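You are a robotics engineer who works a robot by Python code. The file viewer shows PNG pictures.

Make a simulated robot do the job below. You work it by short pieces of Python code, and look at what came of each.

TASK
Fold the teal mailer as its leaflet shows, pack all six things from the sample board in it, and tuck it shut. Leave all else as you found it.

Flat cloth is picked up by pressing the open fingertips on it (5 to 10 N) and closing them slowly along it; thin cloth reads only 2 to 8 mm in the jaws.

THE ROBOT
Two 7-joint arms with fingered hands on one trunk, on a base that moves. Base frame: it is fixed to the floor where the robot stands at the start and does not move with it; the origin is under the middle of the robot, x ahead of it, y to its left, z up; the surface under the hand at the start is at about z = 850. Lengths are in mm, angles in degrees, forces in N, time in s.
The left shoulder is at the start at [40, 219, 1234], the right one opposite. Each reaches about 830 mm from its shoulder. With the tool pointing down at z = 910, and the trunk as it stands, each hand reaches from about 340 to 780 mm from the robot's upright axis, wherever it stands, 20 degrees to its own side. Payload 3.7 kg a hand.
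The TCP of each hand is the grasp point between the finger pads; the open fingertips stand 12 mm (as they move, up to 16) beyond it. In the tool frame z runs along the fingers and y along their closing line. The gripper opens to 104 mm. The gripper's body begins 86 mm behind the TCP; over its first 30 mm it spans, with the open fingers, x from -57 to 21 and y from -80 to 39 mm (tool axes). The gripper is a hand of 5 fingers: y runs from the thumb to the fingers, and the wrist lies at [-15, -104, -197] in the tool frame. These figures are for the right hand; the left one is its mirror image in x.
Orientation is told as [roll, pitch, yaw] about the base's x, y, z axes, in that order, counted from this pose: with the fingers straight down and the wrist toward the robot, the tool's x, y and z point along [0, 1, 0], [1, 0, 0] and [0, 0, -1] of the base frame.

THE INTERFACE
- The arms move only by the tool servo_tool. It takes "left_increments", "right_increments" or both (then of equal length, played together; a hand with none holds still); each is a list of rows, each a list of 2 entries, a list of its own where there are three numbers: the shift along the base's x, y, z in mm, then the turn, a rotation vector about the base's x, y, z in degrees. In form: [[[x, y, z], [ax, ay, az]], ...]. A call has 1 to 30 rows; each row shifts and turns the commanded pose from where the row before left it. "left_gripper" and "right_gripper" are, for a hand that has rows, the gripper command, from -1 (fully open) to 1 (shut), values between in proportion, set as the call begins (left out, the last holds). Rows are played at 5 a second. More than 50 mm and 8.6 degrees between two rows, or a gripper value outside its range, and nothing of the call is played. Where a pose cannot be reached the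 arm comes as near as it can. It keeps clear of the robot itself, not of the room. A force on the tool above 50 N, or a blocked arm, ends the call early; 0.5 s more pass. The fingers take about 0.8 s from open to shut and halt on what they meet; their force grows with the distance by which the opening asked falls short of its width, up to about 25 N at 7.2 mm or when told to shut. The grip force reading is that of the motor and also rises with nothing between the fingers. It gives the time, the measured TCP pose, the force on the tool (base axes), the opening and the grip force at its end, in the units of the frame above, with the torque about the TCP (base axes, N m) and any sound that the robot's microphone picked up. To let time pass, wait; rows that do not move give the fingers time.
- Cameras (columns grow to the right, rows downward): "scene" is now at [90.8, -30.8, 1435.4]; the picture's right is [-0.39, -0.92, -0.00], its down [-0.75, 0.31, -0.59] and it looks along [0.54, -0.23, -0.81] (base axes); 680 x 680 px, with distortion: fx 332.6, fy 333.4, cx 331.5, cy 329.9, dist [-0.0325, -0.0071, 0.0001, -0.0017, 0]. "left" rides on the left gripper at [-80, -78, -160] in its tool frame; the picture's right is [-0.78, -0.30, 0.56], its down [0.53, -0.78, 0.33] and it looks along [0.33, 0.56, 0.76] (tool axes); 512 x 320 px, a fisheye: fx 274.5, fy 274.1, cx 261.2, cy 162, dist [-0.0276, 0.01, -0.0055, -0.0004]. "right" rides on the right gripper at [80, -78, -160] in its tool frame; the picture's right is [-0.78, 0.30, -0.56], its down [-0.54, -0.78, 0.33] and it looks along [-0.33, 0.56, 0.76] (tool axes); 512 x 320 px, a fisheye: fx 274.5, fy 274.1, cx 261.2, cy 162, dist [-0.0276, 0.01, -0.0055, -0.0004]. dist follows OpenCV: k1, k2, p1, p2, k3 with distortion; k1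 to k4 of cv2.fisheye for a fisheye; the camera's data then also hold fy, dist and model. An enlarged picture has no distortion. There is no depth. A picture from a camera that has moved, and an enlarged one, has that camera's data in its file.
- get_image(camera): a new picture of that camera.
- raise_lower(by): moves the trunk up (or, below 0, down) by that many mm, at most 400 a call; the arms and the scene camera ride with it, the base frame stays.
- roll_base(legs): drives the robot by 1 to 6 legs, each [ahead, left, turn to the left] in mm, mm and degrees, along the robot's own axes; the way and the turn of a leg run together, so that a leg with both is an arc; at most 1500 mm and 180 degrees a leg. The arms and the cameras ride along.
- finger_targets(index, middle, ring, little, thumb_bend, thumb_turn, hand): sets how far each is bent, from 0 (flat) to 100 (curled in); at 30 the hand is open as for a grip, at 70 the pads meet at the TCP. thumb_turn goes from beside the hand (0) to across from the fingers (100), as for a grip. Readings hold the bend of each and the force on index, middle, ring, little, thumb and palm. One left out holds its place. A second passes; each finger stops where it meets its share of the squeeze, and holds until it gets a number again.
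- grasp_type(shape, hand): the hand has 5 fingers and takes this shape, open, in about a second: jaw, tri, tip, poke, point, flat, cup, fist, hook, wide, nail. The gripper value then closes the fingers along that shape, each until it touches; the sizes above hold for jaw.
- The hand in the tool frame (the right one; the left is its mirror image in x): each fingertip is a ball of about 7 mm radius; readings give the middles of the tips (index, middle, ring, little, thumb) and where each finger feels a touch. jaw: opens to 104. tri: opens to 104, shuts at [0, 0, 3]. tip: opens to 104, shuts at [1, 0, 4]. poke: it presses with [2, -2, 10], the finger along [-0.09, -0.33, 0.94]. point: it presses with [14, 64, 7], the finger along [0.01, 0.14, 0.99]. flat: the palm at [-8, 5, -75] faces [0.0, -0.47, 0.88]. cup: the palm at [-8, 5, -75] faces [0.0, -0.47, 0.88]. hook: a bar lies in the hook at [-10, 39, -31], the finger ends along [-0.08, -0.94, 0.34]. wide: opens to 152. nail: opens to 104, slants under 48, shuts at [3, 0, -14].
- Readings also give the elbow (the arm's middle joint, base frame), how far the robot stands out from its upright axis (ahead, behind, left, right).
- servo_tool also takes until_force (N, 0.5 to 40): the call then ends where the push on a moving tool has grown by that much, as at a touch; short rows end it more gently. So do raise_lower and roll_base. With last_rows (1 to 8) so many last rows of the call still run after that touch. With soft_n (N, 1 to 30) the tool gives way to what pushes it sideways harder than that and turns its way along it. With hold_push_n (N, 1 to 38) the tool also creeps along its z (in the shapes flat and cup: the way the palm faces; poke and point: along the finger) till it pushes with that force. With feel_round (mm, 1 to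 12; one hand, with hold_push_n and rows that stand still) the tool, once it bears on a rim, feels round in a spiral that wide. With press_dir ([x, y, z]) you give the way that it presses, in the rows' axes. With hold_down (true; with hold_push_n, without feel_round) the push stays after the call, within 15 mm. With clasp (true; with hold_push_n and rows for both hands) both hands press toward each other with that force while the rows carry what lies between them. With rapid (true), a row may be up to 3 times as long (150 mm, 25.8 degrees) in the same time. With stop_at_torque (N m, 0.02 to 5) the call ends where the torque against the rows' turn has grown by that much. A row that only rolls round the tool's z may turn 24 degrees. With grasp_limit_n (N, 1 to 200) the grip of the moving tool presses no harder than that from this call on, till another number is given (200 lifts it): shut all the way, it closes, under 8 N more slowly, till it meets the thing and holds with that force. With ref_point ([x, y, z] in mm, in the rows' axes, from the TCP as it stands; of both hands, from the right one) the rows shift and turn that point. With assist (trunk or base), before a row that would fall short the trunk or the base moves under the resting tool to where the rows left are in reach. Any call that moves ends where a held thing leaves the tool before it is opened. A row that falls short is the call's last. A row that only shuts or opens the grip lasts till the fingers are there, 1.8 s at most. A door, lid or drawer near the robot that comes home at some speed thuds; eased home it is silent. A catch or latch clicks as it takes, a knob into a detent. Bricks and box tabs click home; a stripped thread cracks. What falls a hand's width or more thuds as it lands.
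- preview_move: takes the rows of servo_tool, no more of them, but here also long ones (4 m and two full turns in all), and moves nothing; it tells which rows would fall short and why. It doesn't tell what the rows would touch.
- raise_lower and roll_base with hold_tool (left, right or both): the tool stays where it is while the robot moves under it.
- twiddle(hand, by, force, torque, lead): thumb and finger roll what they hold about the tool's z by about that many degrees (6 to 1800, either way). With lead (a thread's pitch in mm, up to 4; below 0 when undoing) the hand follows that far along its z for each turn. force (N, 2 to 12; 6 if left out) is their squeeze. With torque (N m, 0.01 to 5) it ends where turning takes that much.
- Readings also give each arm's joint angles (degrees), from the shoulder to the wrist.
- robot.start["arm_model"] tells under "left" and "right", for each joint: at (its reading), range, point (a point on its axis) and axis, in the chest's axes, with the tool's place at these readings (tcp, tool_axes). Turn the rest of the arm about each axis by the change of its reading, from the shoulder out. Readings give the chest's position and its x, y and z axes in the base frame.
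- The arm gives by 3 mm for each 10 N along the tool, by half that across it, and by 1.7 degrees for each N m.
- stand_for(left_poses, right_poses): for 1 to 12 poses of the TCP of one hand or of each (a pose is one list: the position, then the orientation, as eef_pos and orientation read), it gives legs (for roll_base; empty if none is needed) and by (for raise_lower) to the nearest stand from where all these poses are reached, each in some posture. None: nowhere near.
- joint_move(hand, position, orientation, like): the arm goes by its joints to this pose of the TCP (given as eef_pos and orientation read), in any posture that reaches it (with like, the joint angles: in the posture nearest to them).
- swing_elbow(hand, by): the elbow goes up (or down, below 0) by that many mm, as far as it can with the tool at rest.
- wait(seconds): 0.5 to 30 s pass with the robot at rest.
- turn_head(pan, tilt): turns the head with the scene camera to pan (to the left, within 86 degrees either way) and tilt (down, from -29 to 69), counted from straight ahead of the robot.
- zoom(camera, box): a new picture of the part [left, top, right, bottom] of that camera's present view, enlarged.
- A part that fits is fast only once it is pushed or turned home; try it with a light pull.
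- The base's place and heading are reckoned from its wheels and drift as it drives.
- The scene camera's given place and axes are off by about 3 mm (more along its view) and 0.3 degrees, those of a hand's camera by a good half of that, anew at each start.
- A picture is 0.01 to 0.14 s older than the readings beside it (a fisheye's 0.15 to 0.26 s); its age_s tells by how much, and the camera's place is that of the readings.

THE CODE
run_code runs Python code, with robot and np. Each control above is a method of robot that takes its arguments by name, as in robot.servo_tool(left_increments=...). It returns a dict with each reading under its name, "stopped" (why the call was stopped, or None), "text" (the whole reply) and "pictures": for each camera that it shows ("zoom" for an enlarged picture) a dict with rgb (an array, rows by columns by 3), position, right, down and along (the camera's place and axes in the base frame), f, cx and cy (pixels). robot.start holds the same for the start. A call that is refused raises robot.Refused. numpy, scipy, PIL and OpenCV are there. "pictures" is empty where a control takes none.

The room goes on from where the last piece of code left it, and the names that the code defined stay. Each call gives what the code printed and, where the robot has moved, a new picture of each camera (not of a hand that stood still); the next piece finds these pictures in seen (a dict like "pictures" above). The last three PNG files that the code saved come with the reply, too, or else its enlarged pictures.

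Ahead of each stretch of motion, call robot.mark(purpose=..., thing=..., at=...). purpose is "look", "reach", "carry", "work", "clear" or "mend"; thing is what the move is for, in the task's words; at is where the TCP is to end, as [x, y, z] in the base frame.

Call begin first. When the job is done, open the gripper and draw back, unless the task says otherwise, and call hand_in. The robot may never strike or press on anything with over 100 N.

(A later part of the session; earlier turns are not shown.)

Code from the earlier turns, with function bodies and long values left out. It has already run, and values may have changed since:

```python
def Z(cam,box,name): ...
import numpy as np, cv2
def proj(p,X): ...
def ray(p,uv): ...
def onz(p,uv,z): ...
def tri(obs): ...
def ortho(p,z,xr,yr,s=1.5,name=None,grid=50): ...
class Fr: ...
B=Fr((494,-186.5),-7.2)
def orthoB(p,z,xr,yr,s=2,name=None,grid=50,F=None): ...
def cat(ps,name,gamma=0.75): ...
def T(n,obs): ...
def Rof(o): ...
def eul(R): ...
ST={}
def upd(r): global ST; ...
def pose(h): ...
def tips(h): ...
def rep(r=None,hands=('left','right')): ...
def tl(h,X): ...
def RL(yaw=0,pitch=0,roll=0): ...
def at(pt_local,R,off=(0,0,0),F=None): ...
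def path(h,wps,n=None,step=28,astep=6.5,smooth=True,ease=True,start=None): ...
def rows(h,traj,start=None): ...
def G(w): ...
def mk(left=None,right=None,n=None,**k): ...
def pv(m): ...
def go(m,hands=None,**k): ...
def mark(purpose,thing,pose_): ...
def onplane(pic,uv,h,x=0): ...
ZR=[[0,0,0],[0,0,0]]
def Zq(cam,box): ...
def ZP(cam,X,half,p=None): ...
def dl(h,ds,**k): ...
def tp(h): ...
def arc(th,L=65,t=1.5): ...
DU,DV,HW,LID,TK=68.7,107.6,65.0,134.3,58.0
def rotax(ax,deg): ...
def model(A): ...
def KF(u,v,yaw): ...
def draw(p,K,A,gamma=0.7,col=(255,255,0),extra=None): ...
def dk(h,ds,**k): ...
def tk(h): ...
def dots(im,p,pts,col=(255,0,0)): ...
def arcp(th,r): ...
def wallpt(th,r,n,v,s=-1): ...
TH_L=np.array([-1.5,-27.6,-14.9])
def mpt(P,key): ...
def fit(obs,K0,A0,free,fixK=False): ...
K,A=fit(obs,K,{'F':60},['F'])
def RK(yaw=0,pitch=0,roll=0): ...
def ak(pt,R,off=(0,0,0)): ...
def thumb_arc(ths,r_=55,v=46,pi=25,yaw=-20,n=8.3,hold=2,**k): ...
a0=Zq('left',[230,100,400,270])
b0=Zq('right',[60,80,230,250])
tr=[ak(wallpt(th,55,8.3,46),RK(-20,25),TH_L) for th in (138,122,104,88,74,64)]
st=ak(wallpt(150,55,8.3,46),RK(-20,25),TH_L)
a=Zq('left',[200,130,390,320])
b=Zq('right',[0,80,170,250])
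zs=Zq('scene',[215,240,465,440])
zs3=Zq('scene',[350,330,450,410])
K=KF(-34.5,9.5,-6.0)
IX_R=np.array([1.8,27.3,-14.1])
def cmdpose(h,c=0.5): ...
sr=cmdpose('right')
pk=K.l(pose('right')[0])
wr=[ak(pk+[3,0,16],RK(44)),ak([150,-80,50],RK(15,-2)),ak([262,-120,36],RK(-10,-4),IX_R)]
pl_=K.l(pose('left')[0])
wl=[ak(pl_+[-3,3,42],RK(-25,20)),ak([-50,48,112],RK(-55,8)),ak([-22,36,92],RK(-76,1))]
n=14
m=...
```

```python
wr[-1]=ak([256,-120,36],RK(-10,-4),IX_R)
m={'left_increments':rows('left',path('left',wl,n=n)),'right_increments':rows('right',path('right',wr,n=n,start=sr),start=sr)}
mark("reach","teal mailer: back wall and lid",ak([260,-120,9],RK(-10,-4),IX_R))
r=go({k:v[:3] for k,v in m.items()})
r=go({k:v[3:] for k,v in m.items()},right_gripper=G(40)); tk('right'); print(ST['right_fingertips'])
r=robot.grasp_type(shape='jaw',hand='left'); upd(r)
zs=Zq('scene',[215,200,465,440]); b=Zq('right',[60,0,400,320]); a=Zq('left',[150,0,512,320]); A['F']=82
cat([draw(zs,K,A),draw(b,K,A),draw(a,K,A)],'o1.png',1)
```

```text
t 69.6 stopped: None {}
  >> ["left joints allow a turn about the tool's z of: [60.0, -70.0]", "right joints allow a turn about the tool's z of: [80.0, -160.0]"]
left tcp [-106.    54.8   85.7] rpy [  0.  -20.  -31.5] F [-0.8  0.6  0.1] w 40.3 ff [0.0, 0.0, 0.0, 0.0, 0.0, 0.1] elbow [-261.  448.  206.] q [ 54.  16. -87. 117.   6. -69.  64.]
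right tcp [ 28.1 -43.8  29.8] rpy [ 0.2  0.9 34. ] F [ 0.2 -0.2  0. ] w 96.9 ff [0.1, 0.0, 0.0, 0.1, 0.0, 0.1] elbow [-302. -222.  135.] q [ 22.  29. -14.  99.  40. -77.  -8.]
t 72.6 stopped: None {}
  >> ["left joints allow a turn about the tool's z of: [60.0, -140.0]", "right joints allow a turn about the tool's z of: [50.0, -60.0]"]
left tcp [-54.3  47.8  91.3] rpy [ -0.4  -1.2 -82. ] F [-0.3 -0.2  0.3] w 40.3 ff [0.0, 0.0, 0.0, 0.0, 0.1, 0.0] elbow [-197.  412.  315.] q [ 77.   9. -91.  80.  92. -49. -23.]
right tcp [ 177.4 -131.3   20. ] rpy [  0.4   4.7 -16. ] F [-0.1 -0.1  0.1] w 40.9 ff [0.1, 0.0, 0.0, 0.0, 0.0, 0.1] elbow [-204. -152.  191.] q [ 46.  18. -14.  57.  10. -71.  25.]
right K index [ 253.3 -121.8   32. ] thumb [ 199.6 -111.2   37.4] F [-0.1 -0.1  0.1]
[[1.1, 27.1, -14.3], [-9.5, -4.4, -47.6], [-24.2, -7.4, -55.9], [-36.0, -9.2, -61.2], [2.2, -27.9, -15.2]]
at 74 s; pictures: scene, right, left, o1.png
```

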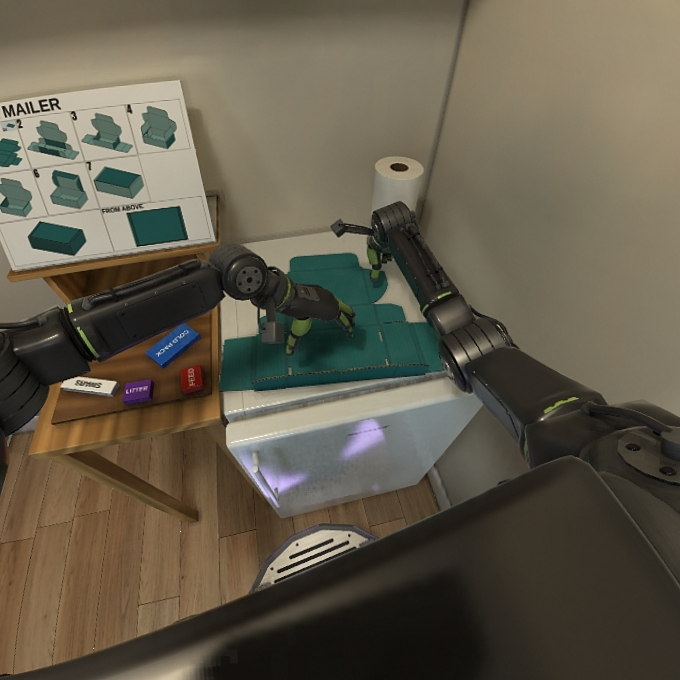

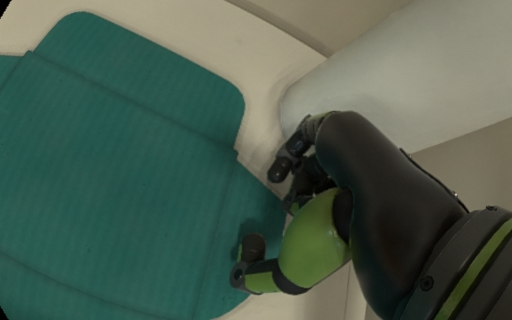

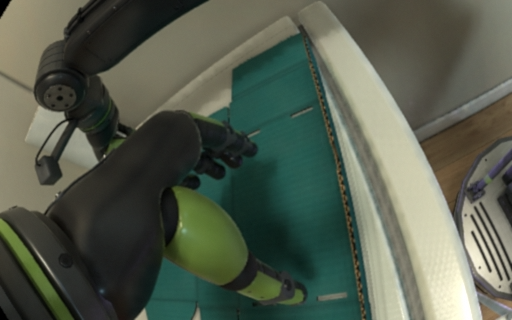

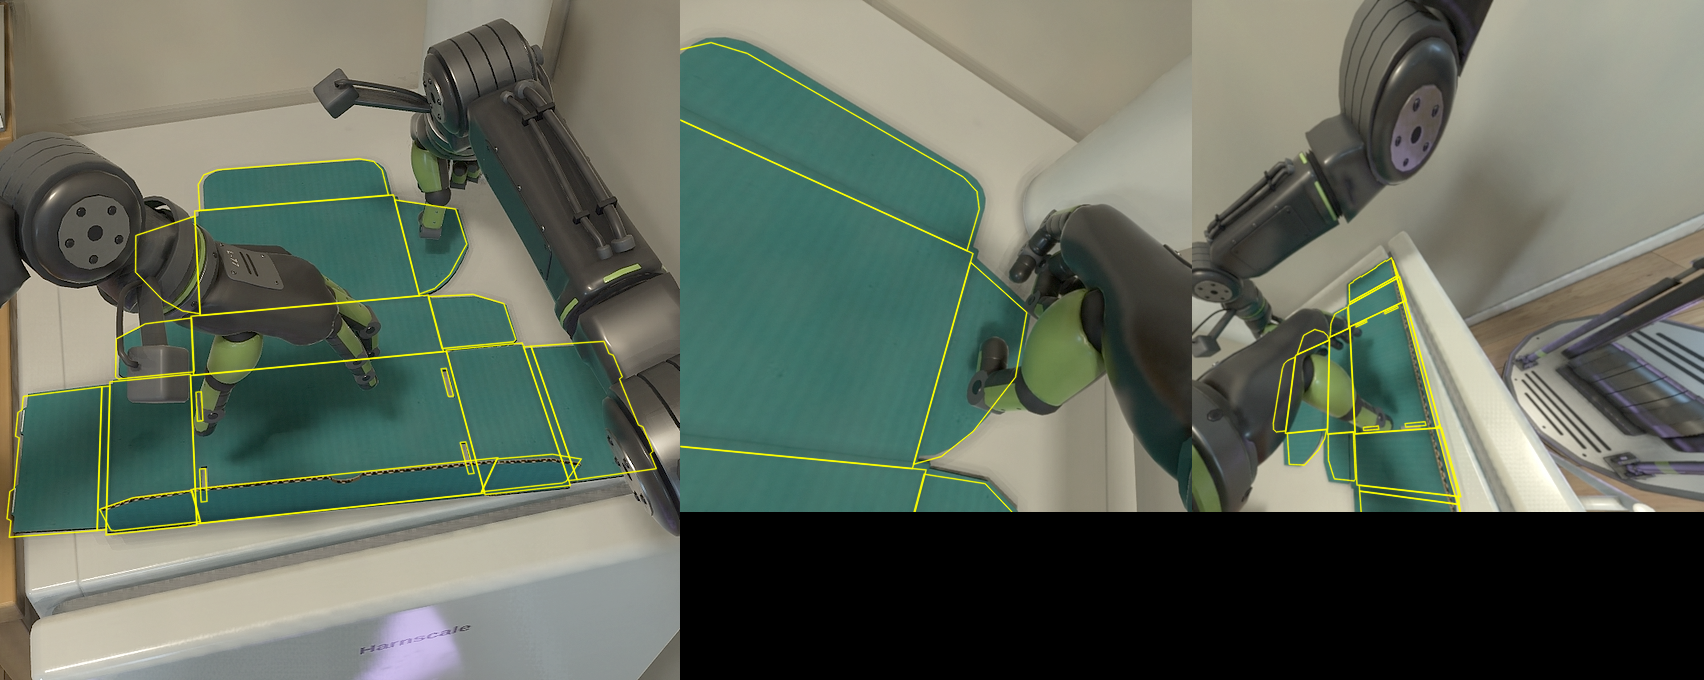

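```python
def press(h,target,N=18,thing="teal mailer: hold the base down",via=(),**k):
    "go to 6 mm over target, touch down, keep pressing"
    up=(target[0]+np.array([0,0,6.]),target[1])
    mark("reach",thing,target)
    r=go(mk(**{h:list(via)+[up]}),**k)
    r=go({h+'_increments':[[[0,0,-2.5],[0,0,0]]]*6},until_force=4)
    robot.mark(purpose="work", thing=thing, at=ST[h+'_eef_pos'])
    r=go({h+'_increments':[ZR]*5},hold_push_n=N,hold_down=True); tk(h); return r
r=press('left',ak([-18,30,13],RK(-80)),20)
print(np.round(K.l(tips('left')),1))
b=Zq('right',[120,20,400,300]); zs=Zq('scene',[280,230,440,340])
cat([orthoB(b,3,(150,380),(-240,-30),3,F=K),orthoB(zs,3,(150,380),(-240,-30),3,F=K)],'o1.png',1)
```

```text
t 75.7 stopped: None {}
  >> ["left joints allow a turn about the tool's z of: [40.0, -130.0]"]
left tcp [-47.1  42.8  19.2] rpy [  0.2   0.1 -86. ] F [ 0.4  0.1 -0.7] w 101.6 ff [0.0, 0.0, 0.0, 0.0, 0.1, 0.0] elbow [-204.  385.  282.] q [ 71.   4. -93.  69.  94. -47. -36.]
t 77.2 stopped: stopped in row 5 (left hand): the force on the tool changed by as much as was asked; the commanded pose now lies on the row's line, as far along as the tool got {}
  >> ["left joints allow a turn about the tool's z of: [40.0, -130.0]", "stopped in row 5 (left hand): the force on the tool changed by as much as was asked; the commanded pose now lies on the row's line, as far along as the tool got"]
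left tcp [-48.5  40.1  15.3] rpy [  0.2   0.  -86. ] F [0.7 0.9 0.2] w 101.6 ff [0.1, 0.6, 0.0, 0.1, 0.0, 0.1] elbow [-206.  387.  272.] q [ 70.   4. -93.  69.  94. -47. -36.]
t 78.7 stopped: None {}
  >> ["left joints allow a turn about the tool's z of: [40.0, -130.0]"]
left tcp [-46.7  38.7  12.3] rpy [  0.6  -1.7 -85.9] F [-2.9  4.5 21.7] w 100.4 ff [0.1, 18.0, 0.1, 0.0, 3.4, 0.0] elbow [-204.  382.  270.] q [ 69.   4. -92.  68.  94. -46. -39.]
left K index [-10.4 -31.9  10.5] thumb [-27.4  88.    8.9] F [-3.3  4.1 21.7]
[[-10.4 -31.9  10.5]
 [  4.5 -27.7  10.5]
 [ 22.7 -26.7  14.3]
 [ 36.7 -20.3  33.4]
 [-27.4  88.    8.9]]
at 79 s; pictures: scene, left, o1.png
```

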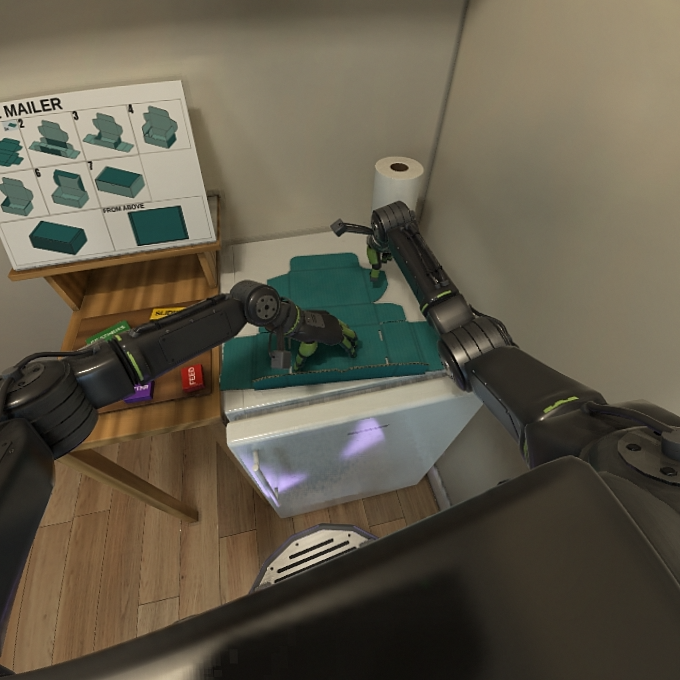

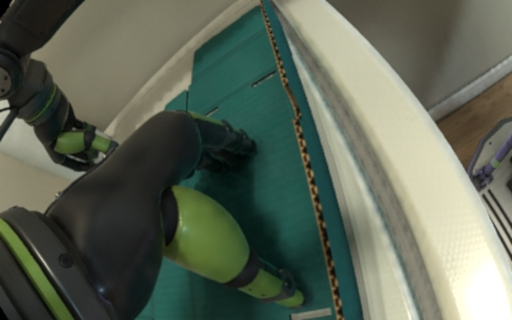

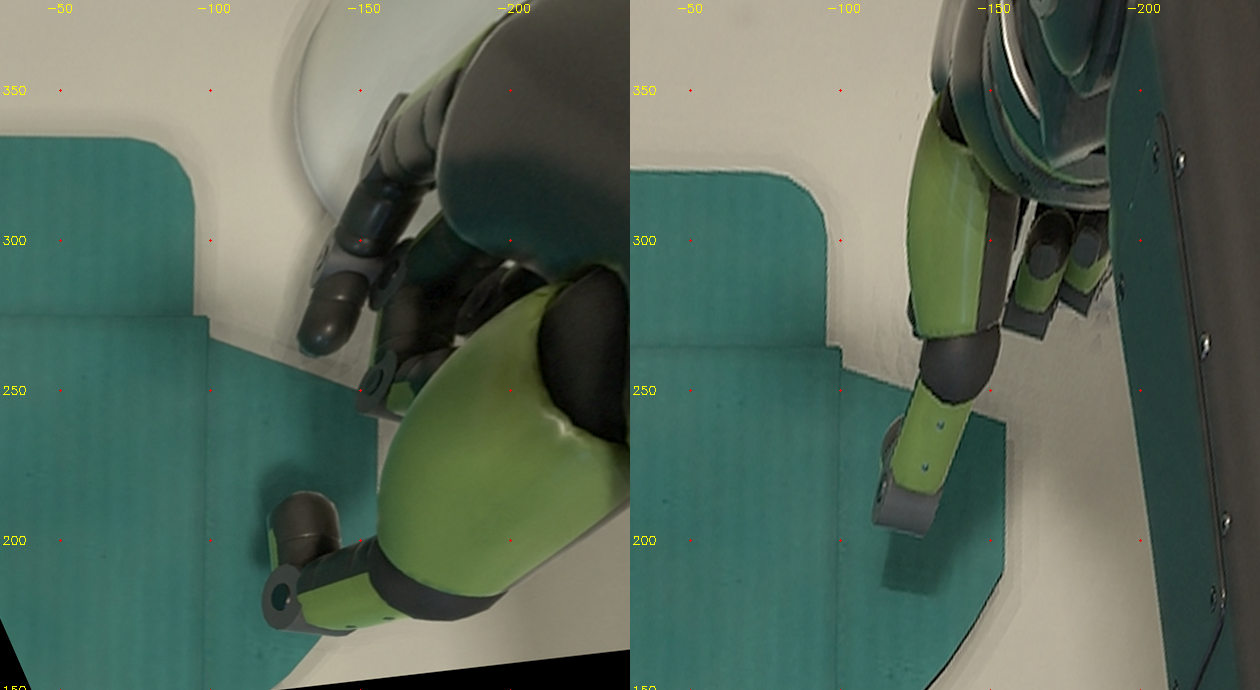

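```python
IX_R=np.array([1.1,27.1,-14.3]); Rr=RK(-12,-4)
mark("reach","teal mailer: back wall and lid",ak([262,-117,9],Rr,IX_R))
r=go(mk(None,[ak([266,-118,25],Rr,IX_R),ak([268.5,-118,14],Rr,IX_R)],step=10)); tk('right')
r=go({'right_increments':[[[0,0,-1.5],[0,0,0]]]*7},until_force=2); tk('right'); print(ST['right_touch'])
b=Zq('right',[230,110,350,230]); cat([b],'o1.png',0.55)
```

```text
t 80.6 stopped: None {}
  >> ["right joints allow a turn about the tool's z of: [40.0, -50.0]"]
right tcp [ 192.7 -131.1    2.9] rpy [ -0.    4.  -18.1] F [-0.1 -0.5  0.4] w 40.9 ff [0.0, 0.0, 0.0, 0.0, 0.0, 0.0] elbow [-192. -141.  203.] q [ 50.  16. -15.  46.   8. -64.  27.]
right K index [ 268.3 -120.9   15.3] thumb [ 215.  -108.3   20. ] F [-0.1 -0.5  0.4]
t 82.5 stopped: stopped in row 7 (right hand): the force on the tool changed by as much as was asked; the commanded pose now lies on the row's line, as far along as the tool got {}
  >> ["right joints allow a turn about the tool's z of: [30.0, -50.0]", "stopped in row 7 (right hand): the force on the tool changed by as much as was asked; the commanded pose now lies on the row's line, as far along as the tool got"]
right tcp [ 192.7 -129.4   -5.7] rpy [ -0.    4.1 -18. ] F [-0.2 -0.8  1. ] w 40.5 ff [1.3, 0.0, 0.0, 0.1, 0.0, 0.0] elbow [-191. -138.  204.] q [ 50.  16. -15.  45.   7. -63.  27.]
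right K index [ 268.3 -117.8    6.3] thumb [ 214.8 -106.6   11.5] F [-0.1 -0.8  1. ]
[[5.3, 23.9, -6.0], None, None, None, None]
at 82 s; pictures: scene, right, o1.png
```

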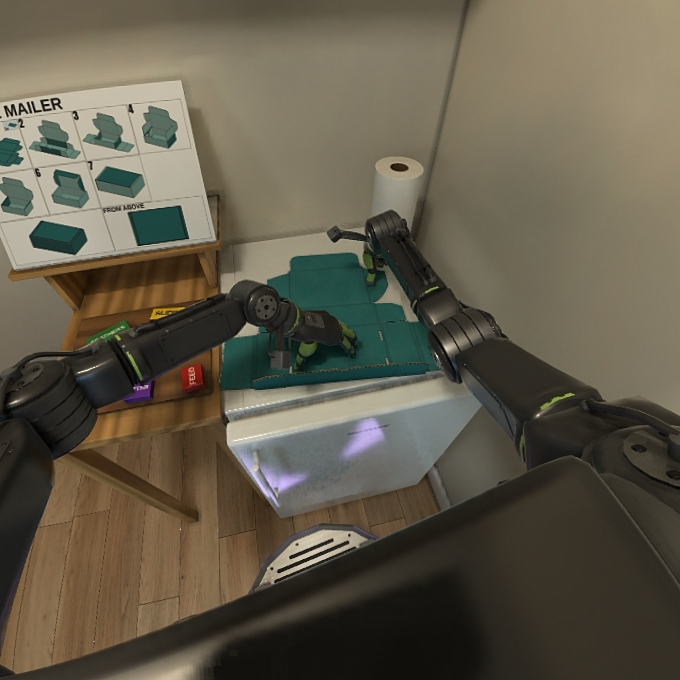

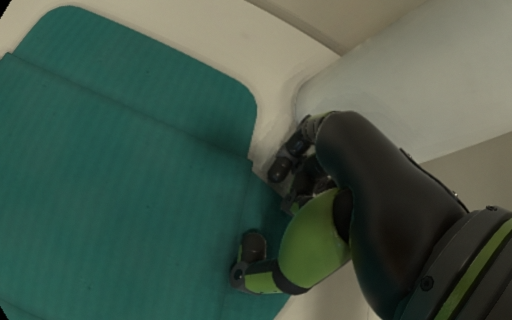

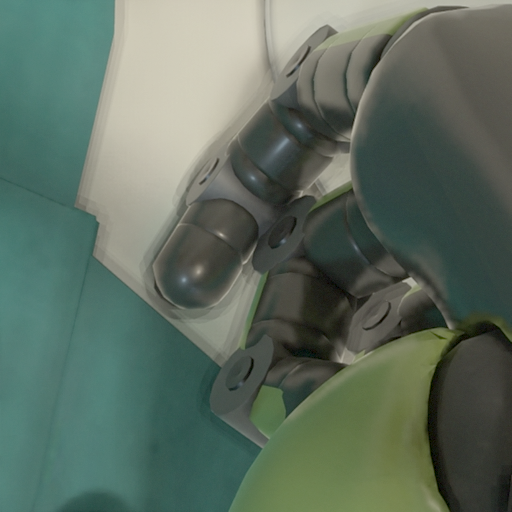

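```python
mark("work","teal mailer: fold the back wall up",ak([75,-118,190],Rr,IX_R))
r=dk('right',[(-0.5,0.1,-0.8)]+[(-1.5,0.3,0)]*10,until_force=4.5); tk('right'); print(ST['right_touch'],ST['right_fingertips'][0]); tk('left')
b=Zq('right',[230,110,350,230]); cat([b],'o1.png',0.55)
```

```text
t 84.9 stopped: stopped in row 10 (right hand): the force on the tool changed by as much as was asked; the commanded pose now lies on the row's line, as far along as the tool got {}
  >> ["right joints allow a turn about the tool's z of: [40.0, -50.0]", "stopped in row 10 (right hand): the force on the tool changed by as much as was asked; the commanded pose now lies on the row's line, as far along as the tool got"]
right tcp [ 187.2 -128.1   -3.7] rpy [  0.1   3.9 -18.2] F [ 4.  -1.8  1.9] w 42.2 ff [5.3, 0.0, 0.1, 0.1, 0.0, 0.0] elbow [-199. -145.  194.] q [ 48.  16. -14.  50.   7. -65.  28.]
right K index [ 264.7 -119.1    7.5] thumb [ 209.2 -105.9   13.4] F [ 4.1 -1.4  1.9]
[[2.2, 26.4, -6.2], None, None, None, None] [1.0, 29.4, -13.2]
left K index [-11.2 -30.9  10.1] thumb [-26.5  85.3   9.3] F [-4.5  7.  20.3]
at 86 s; pictures: scene, right, left, o1.png
```

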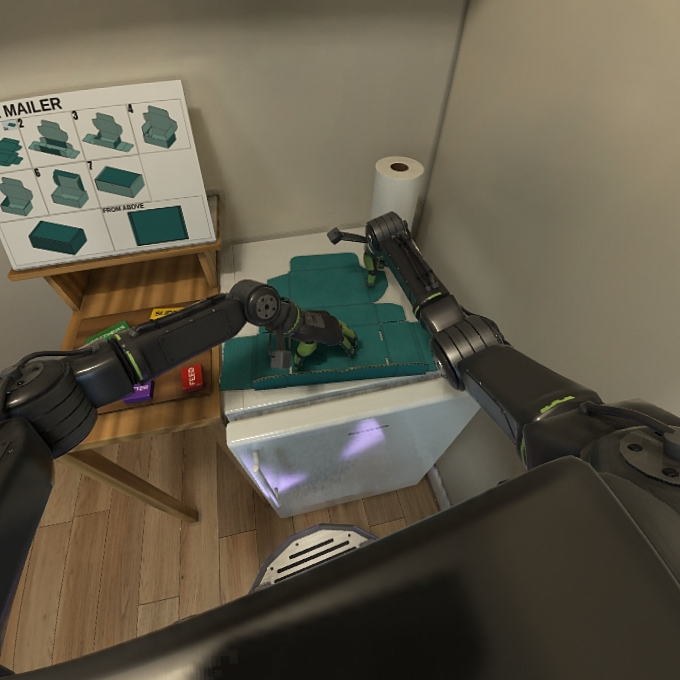

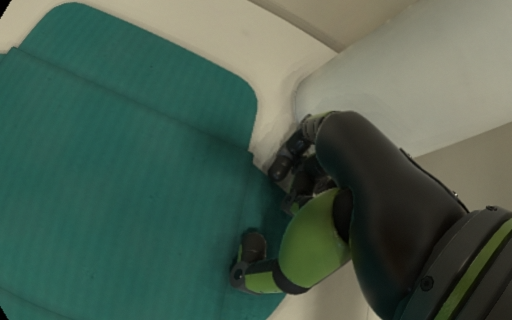

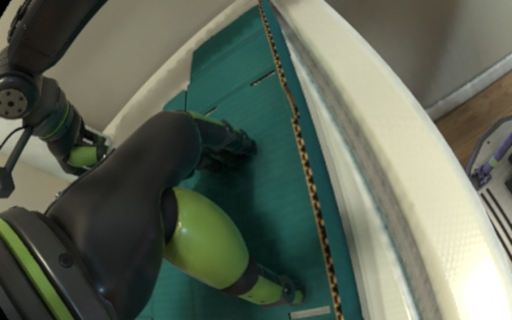

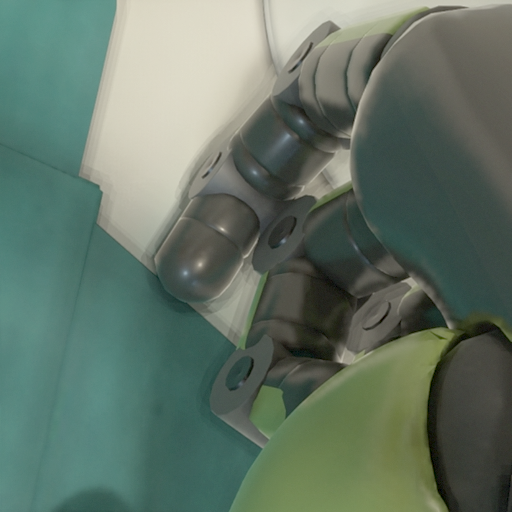

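```python
r=dk('right',[(-0.5,0,3),(-0.6,0,6),(-0.8,0,8),(-1.1,0,8),(0,0,0),(0,0,0)]); tk('right'); print(ST['right_touch'],ST['right_fingertips'][0])
b=Zq('right',[230,110,350,230]); zs=Zq('scene',[250,200,440,340]); cat([b,draw(zs,K,A)],'o1.png',0.8)
```

```text
t 89.1 stopped: None {}
  >> ["right joints allow a turn about the tool's z of: [40.0, -60.0]"]
right tcp [ 184.8 -131.    22.2] rpy [ -0.1   3.6 -18.2] F [ 9.9 -4.6  0.6] w 40.7 ff [10.7, 0.0, 0.2, 0.0, 0.0, 0.0] elbow [-201. -149.  194.] q [ 48.  18. -14.  55.   7. -70.  28.]
right K index [ 259.7 -121.9   34.8] thumb [ 206.9 -108.9   39.1] F [10.3 -3.5  0.6]
[[5.2, 24.7, -6.3], None, None, None, None] [0.7, 26.6, -14.3]
at 90 s; pictures: scene, right, o1.png
```

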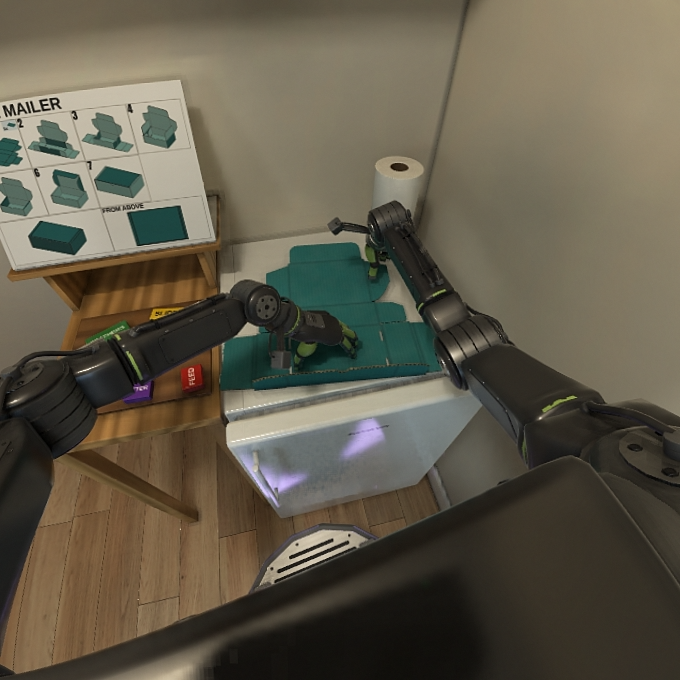

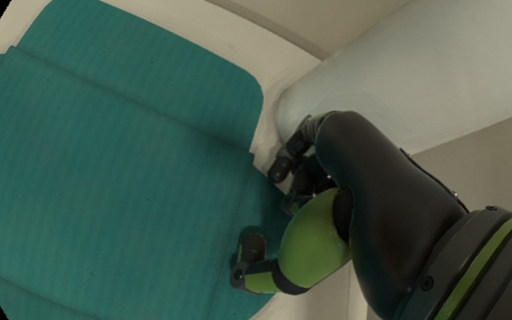

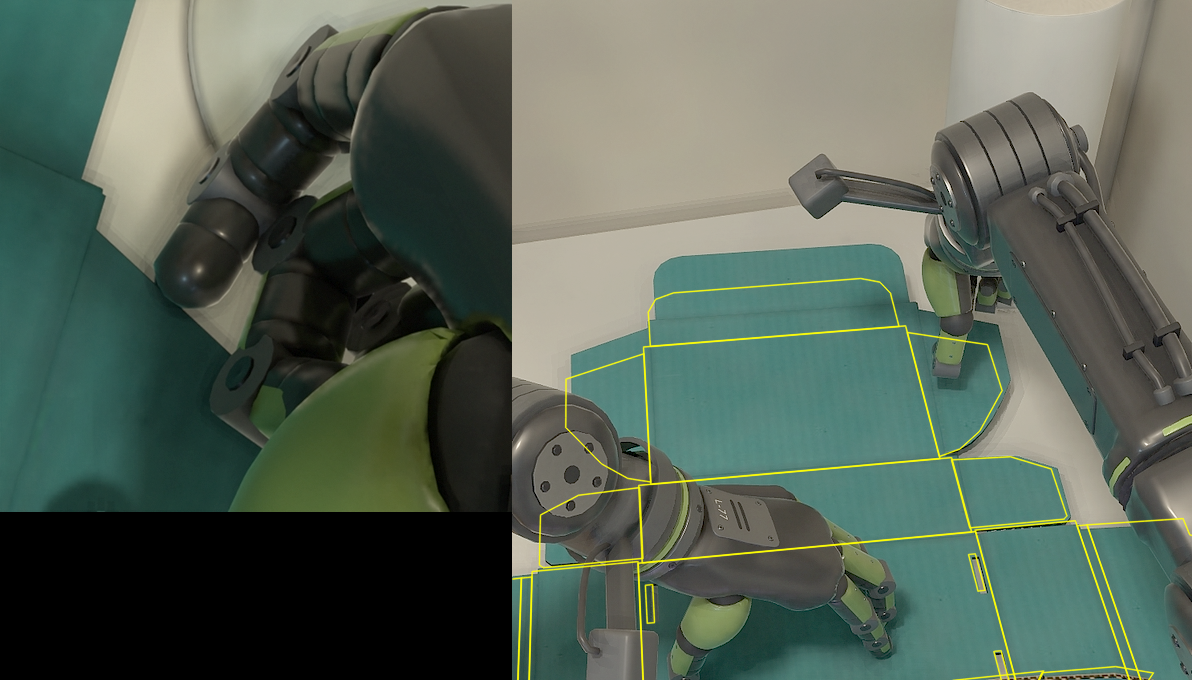

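```python
def lid_arc(ws,dr=0,hold=2,dv=0):
    t=K.l(tips('right')[0]); c=np.array([DU,8.0]); r0=np.hypot(t[0]-c[0],t[2]-c[1]); ds=[]; prev=np.array([t[0],t[1],t[2]])
    for i,w_ in enumerate(ws):
        r_=r0+dr*(i+1)/len(ws); q=np.array([c[0]+np.sqrt(r_**2-(w_-c[1])**2),t[1]+dv*(i+1)/len(ws),w_]); ds.append(q-prev); prev=q
    r=dk('right',ds+[(0,0,0)]*hold); t=tk('right')[0]; F=np.array(ST['right_force'])@K.R
    th=np.arctan2(t[2]-c[1],t[0]-c[0]); print('angle',round(np.degrees(th),1),'r',round(np.hypot(t[0]-c[0],t[2]-c[1]),1),'radial',round(F[0]*np.cos(th)+F[2]*np.sin(th),2),'normal',round(F[0]*np.sin(th)-F[2]*np.cos(th),2),ST['right_touch'][0],ST['right_fingertips'][0]); return r
r=lid_arc([44,56,68,76],dr=0)
b=Zq('right',[230,110,350,230]); zs=Zq('scene',[250,180,440,340]); cat([b,zs],'o1.png',0.8)
```

```text
t 93.9 stopped: None {}
  >> ["right joints allow a turn about the tool's z of: [60.0, -70.0]"]
right tcp [ 173.6 -128.7   63.2] rpy [  0.2   3.7 -18.2] F [ 8.7 -5.2  1.5] w 40.3 ff [9.4, 0.0, 0.1, 0.1, 0.0, 0.0] elbow [-203. -159.  193.] q [ 47.  19. -13.  64.   8. -78.  28.]
right K index [ 248.4 -120.8   75.8] thumb [ 195.6 -107.9   80.2] F [ 9.2 -4.3  1.5]
angle 20.7 r 192.0 radial 9.16 normal 1.85 [5.2, 23.1, -7.1] [0.7, 26.6, -14.3]
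at 95 s; pictures: scene, right, o1.png
```

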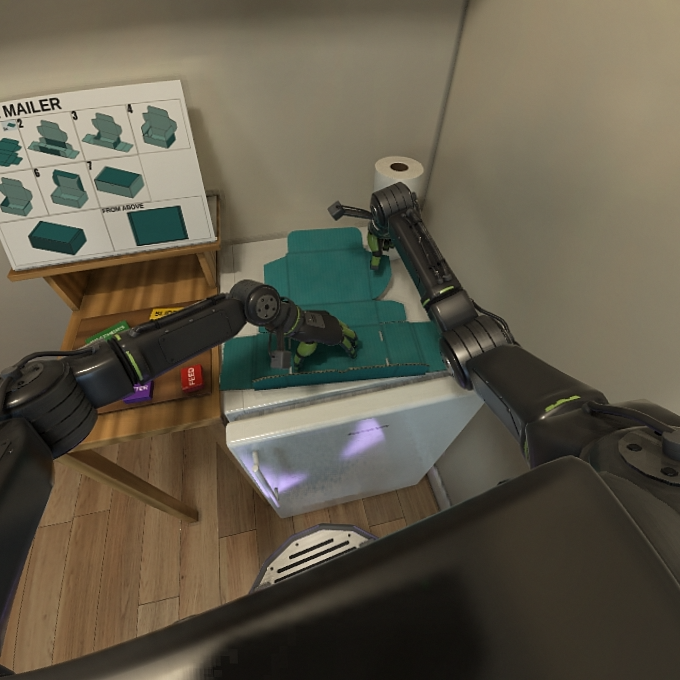

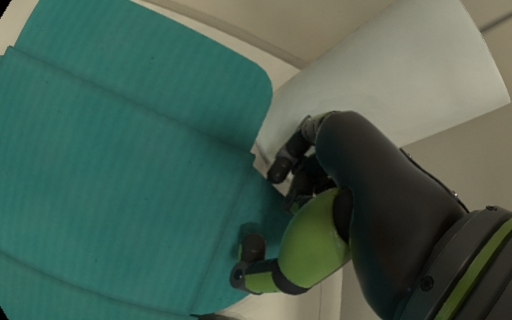

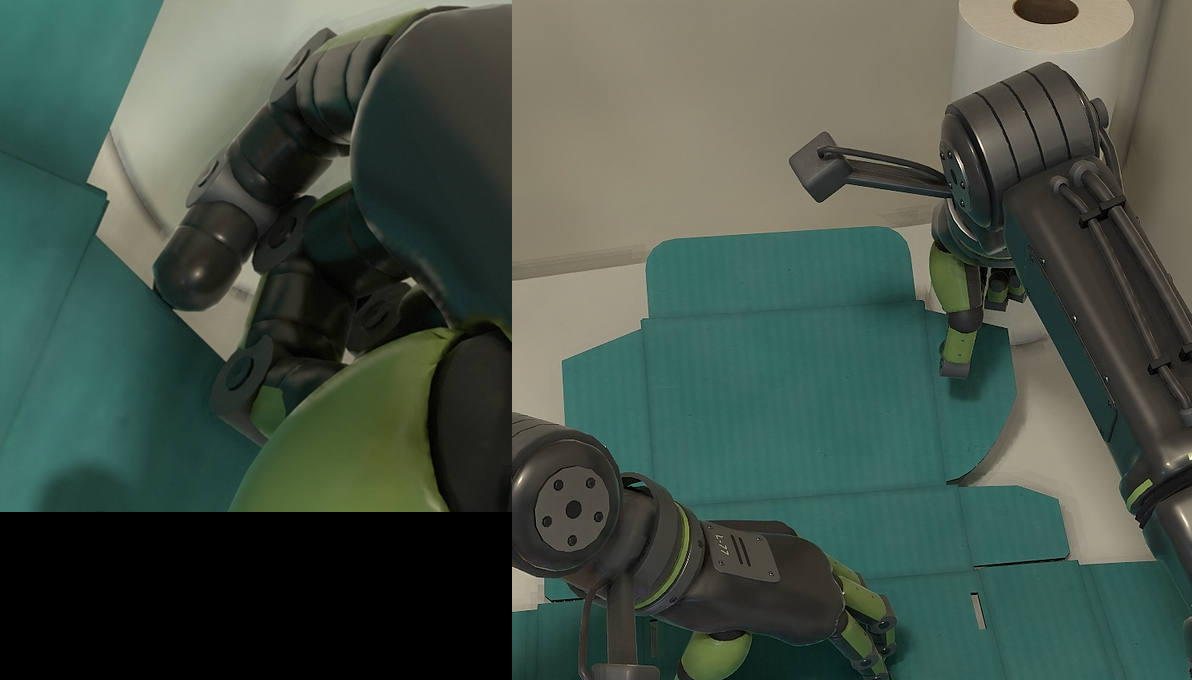

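```python
obs=[(zs,(411,301),('lid',1)),(zs,(128,320),('lid',2)),(zs,(51,361),('DL',4)),(zs,(546,498),('BR',3)),(zs,(499,485),('BR',4)),(zs,(436,484),('lid',0)),(zs,(460,592),('slot-11',1)),(zs,(475,628),('slot-11',3)),(b,(109,201),('lid',1))]
K2,A2=fit(obs,K,dict(A,B=10,lid=10),['B','lid'])
cat([draw(zs,K2,A2)],'o1.png',1)
```

```text
K [-33.2   7.7  -7. ] {'B': 9.1, 'lid': 15.6} res [0.7 1.5 1.5 0.5 4.1 1.4 1.7 1.6 4.4]
at 95 s; pictures: o1.png
```

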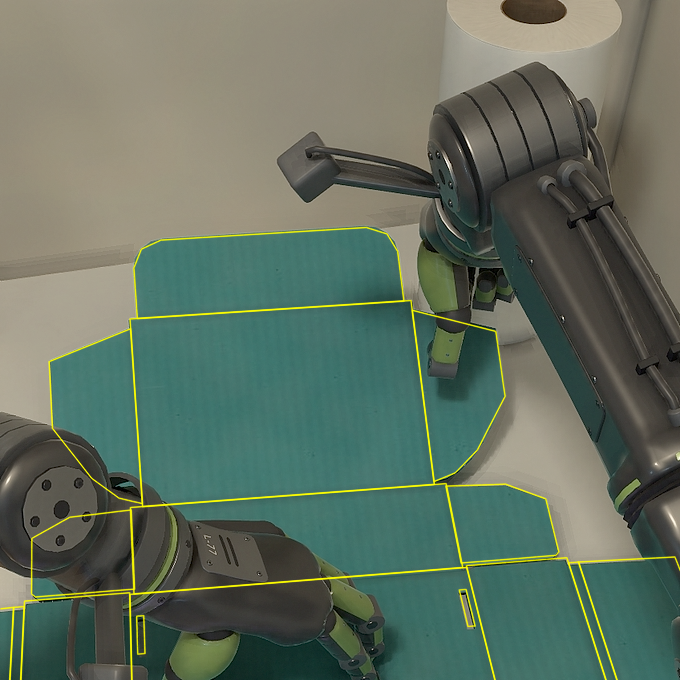

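```python
K=K2
r=lid_arc([84,94,103,108],dr=0.3)
zs=Zq('scene',[250,170,440,340]); b=Zq('right',[230,110,350,230]); cat([b,zs],'o1.png',0.8)
```

```text
t 98.5 stopped: None {}
  >> ["right joints allow a turn about the tool's z of: [70.0, -80.0]"]
right tcp [ 156.6 -129.2   94.6] rpy [  0.1   3.7 -18.2] F [ 6.  -4.8  2. ] w 40.5 ff [7.0, 0.1, 0.1, 0.0, 0.0, 0.1] elbow [-204. -163.  191.] q [ 46.  20. -12.  72.   9. -86.  28.]
right K index [ 231.4 -116.2  108.3] thumb [ 179.1 -105.4  111.6] F [ 6.6 -4.   2. ]
angle 31.7 r 191.1 radial 6.65 normal 1.75 [4.8, 22.8, -6.8] [1.7, 25.6, -15.4]
at 100 s; pictures: scene, right, o1.png
```

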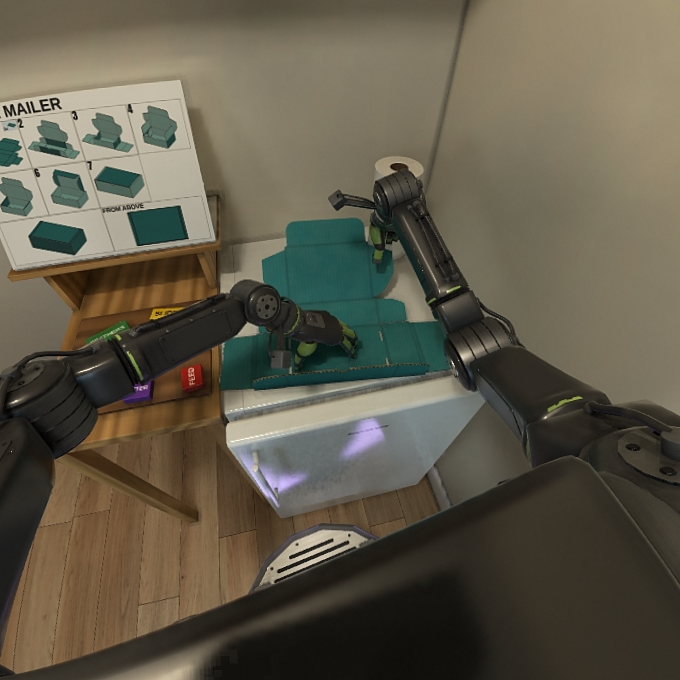

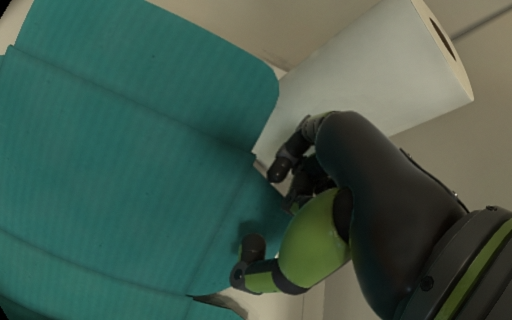

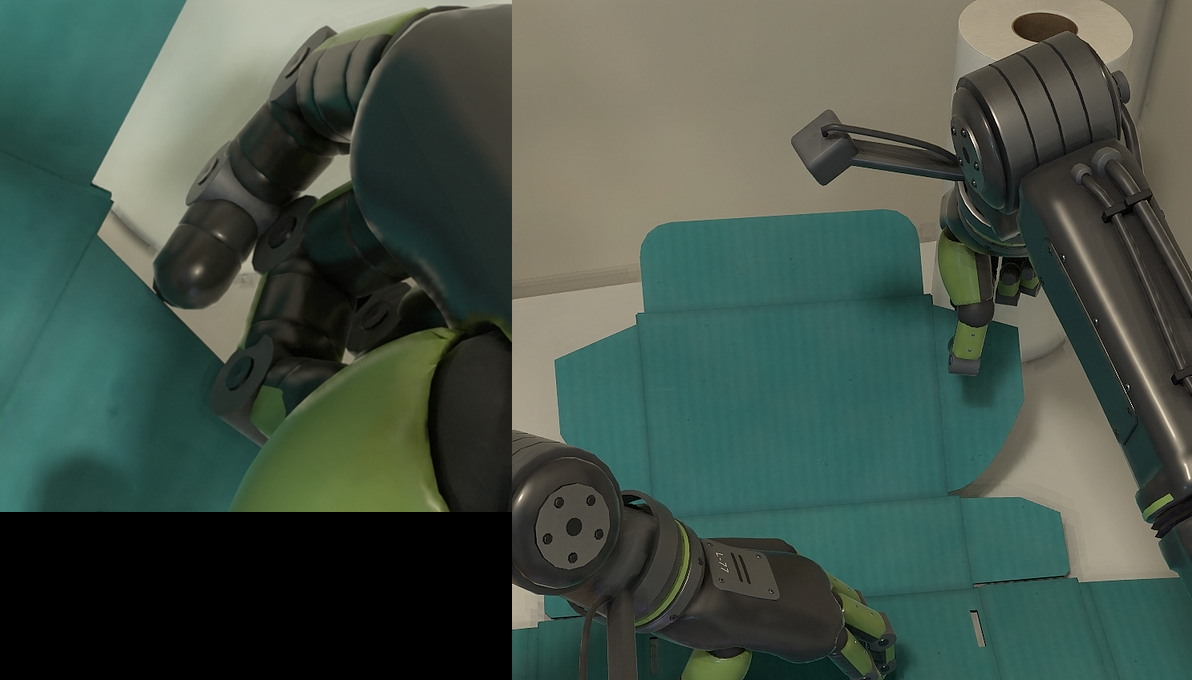

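```python
obs=[(zs,(419,295),('lid',1)),(zs,(124,314),('lid',2)),(zs,(43,360),('DL',4)),(zs,(549,512),('BR',3)),(zs,(506,498),('BR',4)),(zs,(437,495),('lid',0)),(zs,(459,610),('slot-11',1)),(zs,(475,646),('slot-11',3)),(b,(113,200),('lid',1))]
K2,A2=fit(obs,K,dict(A,B=10,lid=10),['B','lid'])
```

```text
K [-34.1   8.   -7.1] {'B': 19.1, 'lid': 15.4} res [0.4 1.3 0.3 0.5 2.4 0.4 0.9 1.  4.2]
at 100 s; pictures: none, as the robot has not moved
```

```python
K=K2
def hook_arc(ths,pis,off,dr=0,hold=2,yaw=-12,dv=0,**k):
    p,R=pose('right'); c=K.l(p+R@off); r0=np.hypot(c[0]-DU,c[2]-1.5); th0=np.degrees(np.arctan2(c[2]-1.5,c[0]-DU)); print('from',round(th0,1),round(r0,1),np.round(c,1))
    tr=[ak(wallpt(th,r0+dr*(i+1)/len(ths),0,c[1]+dv*(i+1)/len(ths),1),RK(yaw,pi),off) for i,(th,pi) in enumerate(zip(ths,pis))]
    m={'right_increments':rows('right',tr)+[ZR]*hold}
    t=robot.preview_move(**m)['text']
    if not t.startswith('every'): print(t); return None
    r=go(m,**k); p,R=pose('right'); c=K.l(p+R@off); F=np.array(ST['right_force'])@K.R; th=np.arctan2(c[2]-1.5,c[0]-DU)
    print('angle',round(np.degrees(th),1),'r',round(np.hypot(c[0]-DU,c[2]-1.5),1),'v',round(c[1],1),'radial',round(F[0]*np.cos(th)+F[2]*np.sin(th),2),'normal',round(F[0]*np.sin(th)-F[2]*np.cos(th),2),ST.get('right_touch'),ST['right_fingertips'][0]); return r
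NL=np.array([4.8,22.8,-6.8])
r=hook_arc([34,39,45,51,57,62,65],[-3.7]*7,NL,dr=0,yaw=-11)
zs=Zq('scene',[250,150,440,340]); b=Zq('right',[200,80,380,260]); cat([b,zs],'o1.png',0.8)
```

```text
from 31.4 188.9 [ 229.9 -112.2   99.9]
t 104.0 stopped: None {}
  >> ["right joints allow a turn about the tool's z of: [110.0, -130.0]"]
right tcp [  75.4 -115.6  167.4] rpy [  0.    3.9 -18. ] F [-0.1 -0.1 -0.7] w 40.2 ff [0.0, 0.1, 0.0, 0.0, 0.1, 0.1] elbow [-224. -180.  180.] q [  42.   23.  -10.   98.   11. -107.   30.]
angle 65.2 r 188.5 v -108.7 radial -0.67 normal 0.23 [[4.8, 22.8, -6.8], None, None, None, None] [1.1, 27.8, -14.7]
at 105 s; pictures: scene, right, o1.png
```

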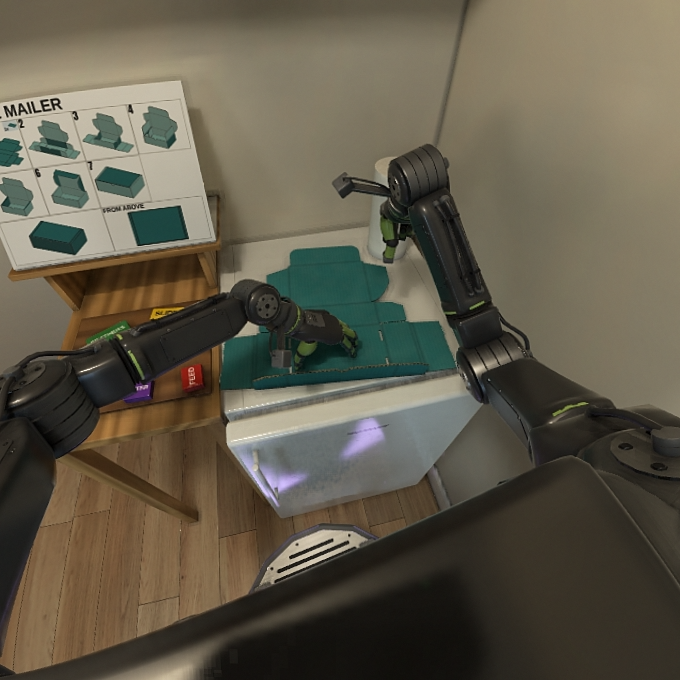

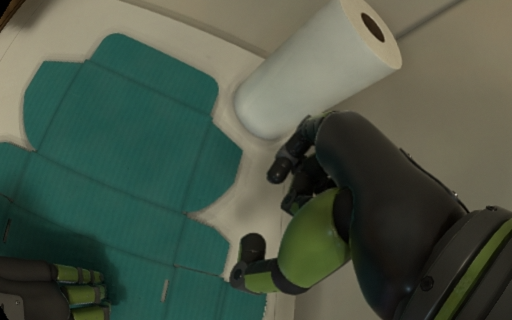

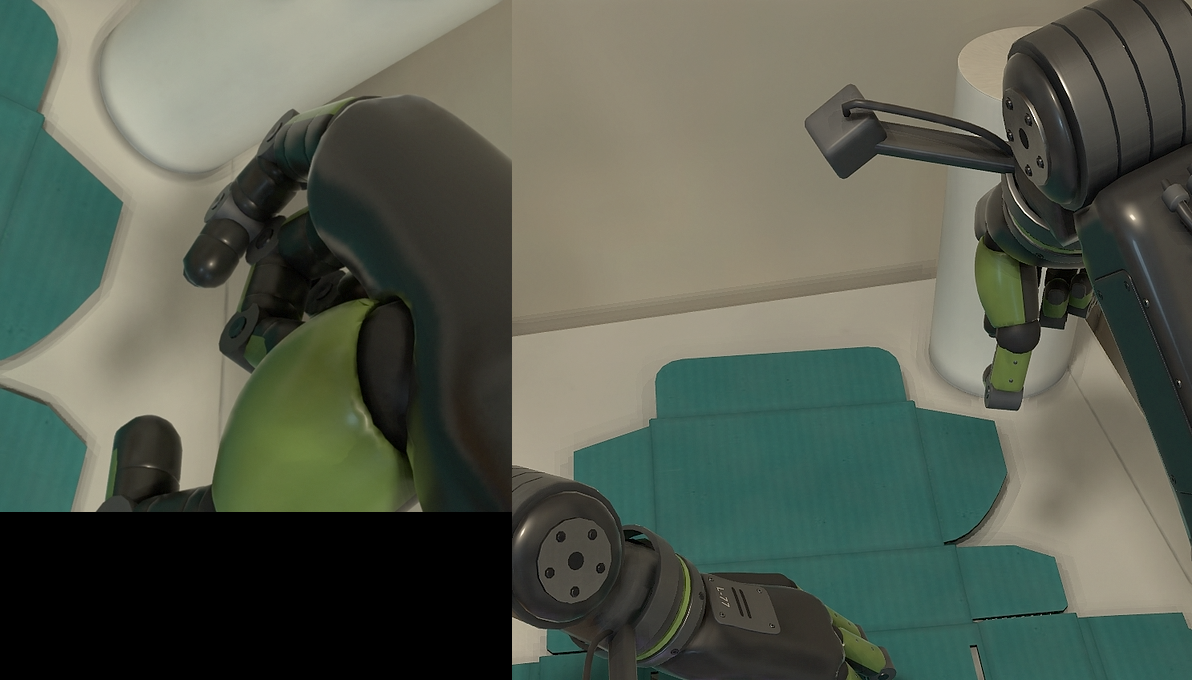

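```python
obs=[(zs,(403,401),('lid',1)),(zs,(137,419),('lid',2)),(zs,(62,451),('DL',4)),(zs,(482,420),('DR',4)),(zs,(543,557),('BR',3)),(zs,(433,545),('lid',0)),(zs,(458,645),('slot-11',1)),(b,(45,115),('lid',1)),(b,(123,203),('DR',4)),(b,(100,288),('DR',3)),(b,(85,442),('BR',3))]
K2,A2=fit(obs,K,dict(A,B=3,lid=3),['B','lid'])
T2=lambda n,o: (lambda X,e:print(n,np.round(K2.l(X),1),np.round(e,1)))(*tri(o))
T2('DR4',[(zs,(482,420)),(b,(123,203))]); T2('lid1',[(zs,(403,401)),(b,(45,115))]); T2('BR3',[(zs,(543,557)),(b,(85,442))])
print(np.round(model(A2)['DR'],1))
b2=Zq('right',[0,0,300,320]); cat([draw(zs,K2,A2),draw(b2,K2,A2)],'o1.png',1)
```

```text
K [-30.7   4.8  -6.4] {'B': -1.3, 'lid': 8.5} res [3.2 1.6 1.  0.4 1.8 0.8 5.1 3.8 3.2 1.7 1.6]
DR4 [ 246.7 -155.8    8.1] [0.6 0.6]
lid1 [ 282.7 -102.1    0.3] [0.8 0.8]
BR3 [ 117.5 -170.5   -3.4] [0.5 0.5]
[[ 135.7  -97.     1.3]
 [ 140.6 -112.     2. ]
 [ 155.5 -129.     3.8]
 [ 192.2 -153.     8.4]
 [ 239.9 -153.    14.4]
 [ 259.7  -97.    16.9]]
at 107 s; pictures: o1.png
```

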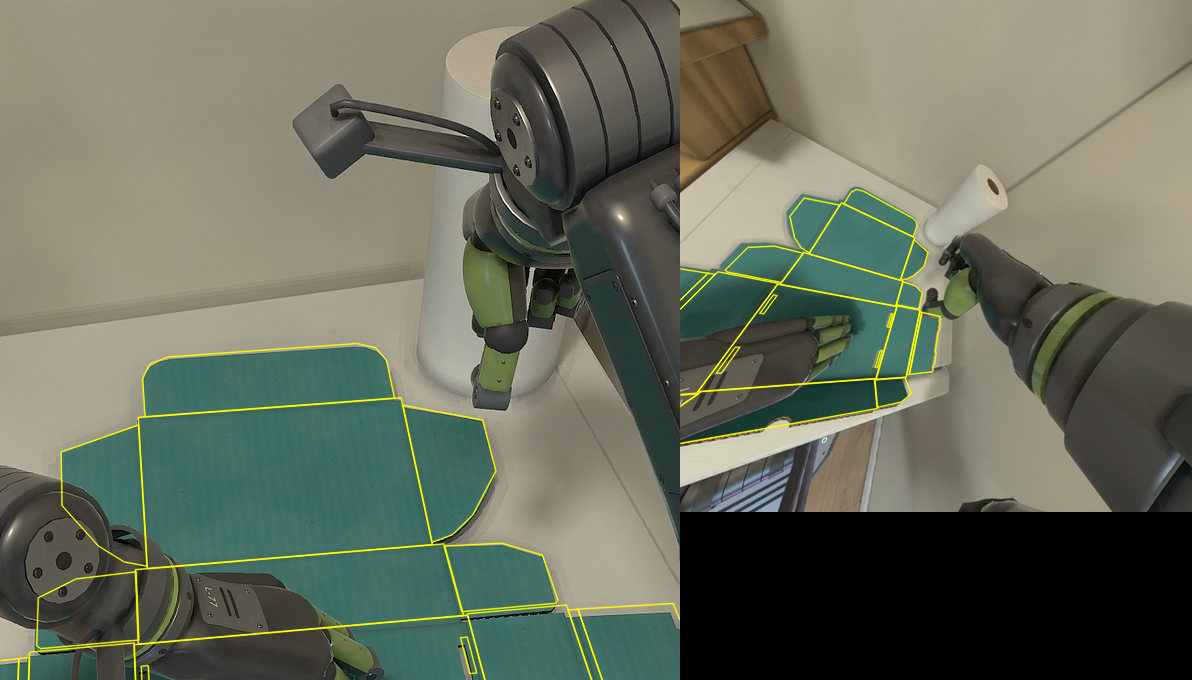

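```python
K3,A3=fit(obs[:7],K,dict(A,B=3,lid=3),['B','lid'],True)
K4,A4=fit(obs[:7],K,dict(A,B=3,lid=3),['B','lid'])
print(np.round(model(A3)['DR'],1))
a=Zq('left',[0,100,260,320]); cat([draw(a,K,A3),draw(zs,K,A3)],'o1.png',1)
```

```text
K [-34.1   8.   -7.1] {'B': 3.6, 'lid': 1.4} res [0.5 1.4 0.9 2.5 0.2 0.6 0.9]
K [-34.7   7.7  -6.9] {'B': 3.9, 'lid': 1.4} res [1.  0.8 1.5 2.1 0.2 0.5 0.7]
[[ 135.6  -97.     6.9]
 [ 140.5 -112.     7.4]
 [ 155.5 -129.     8.7]
 [ 192.3 -153.    12. ]
 [ 240.1 -153.    16.2]
 [ 260.1  -97.    18. ]]
at 109 s; pictures: o1.png
```

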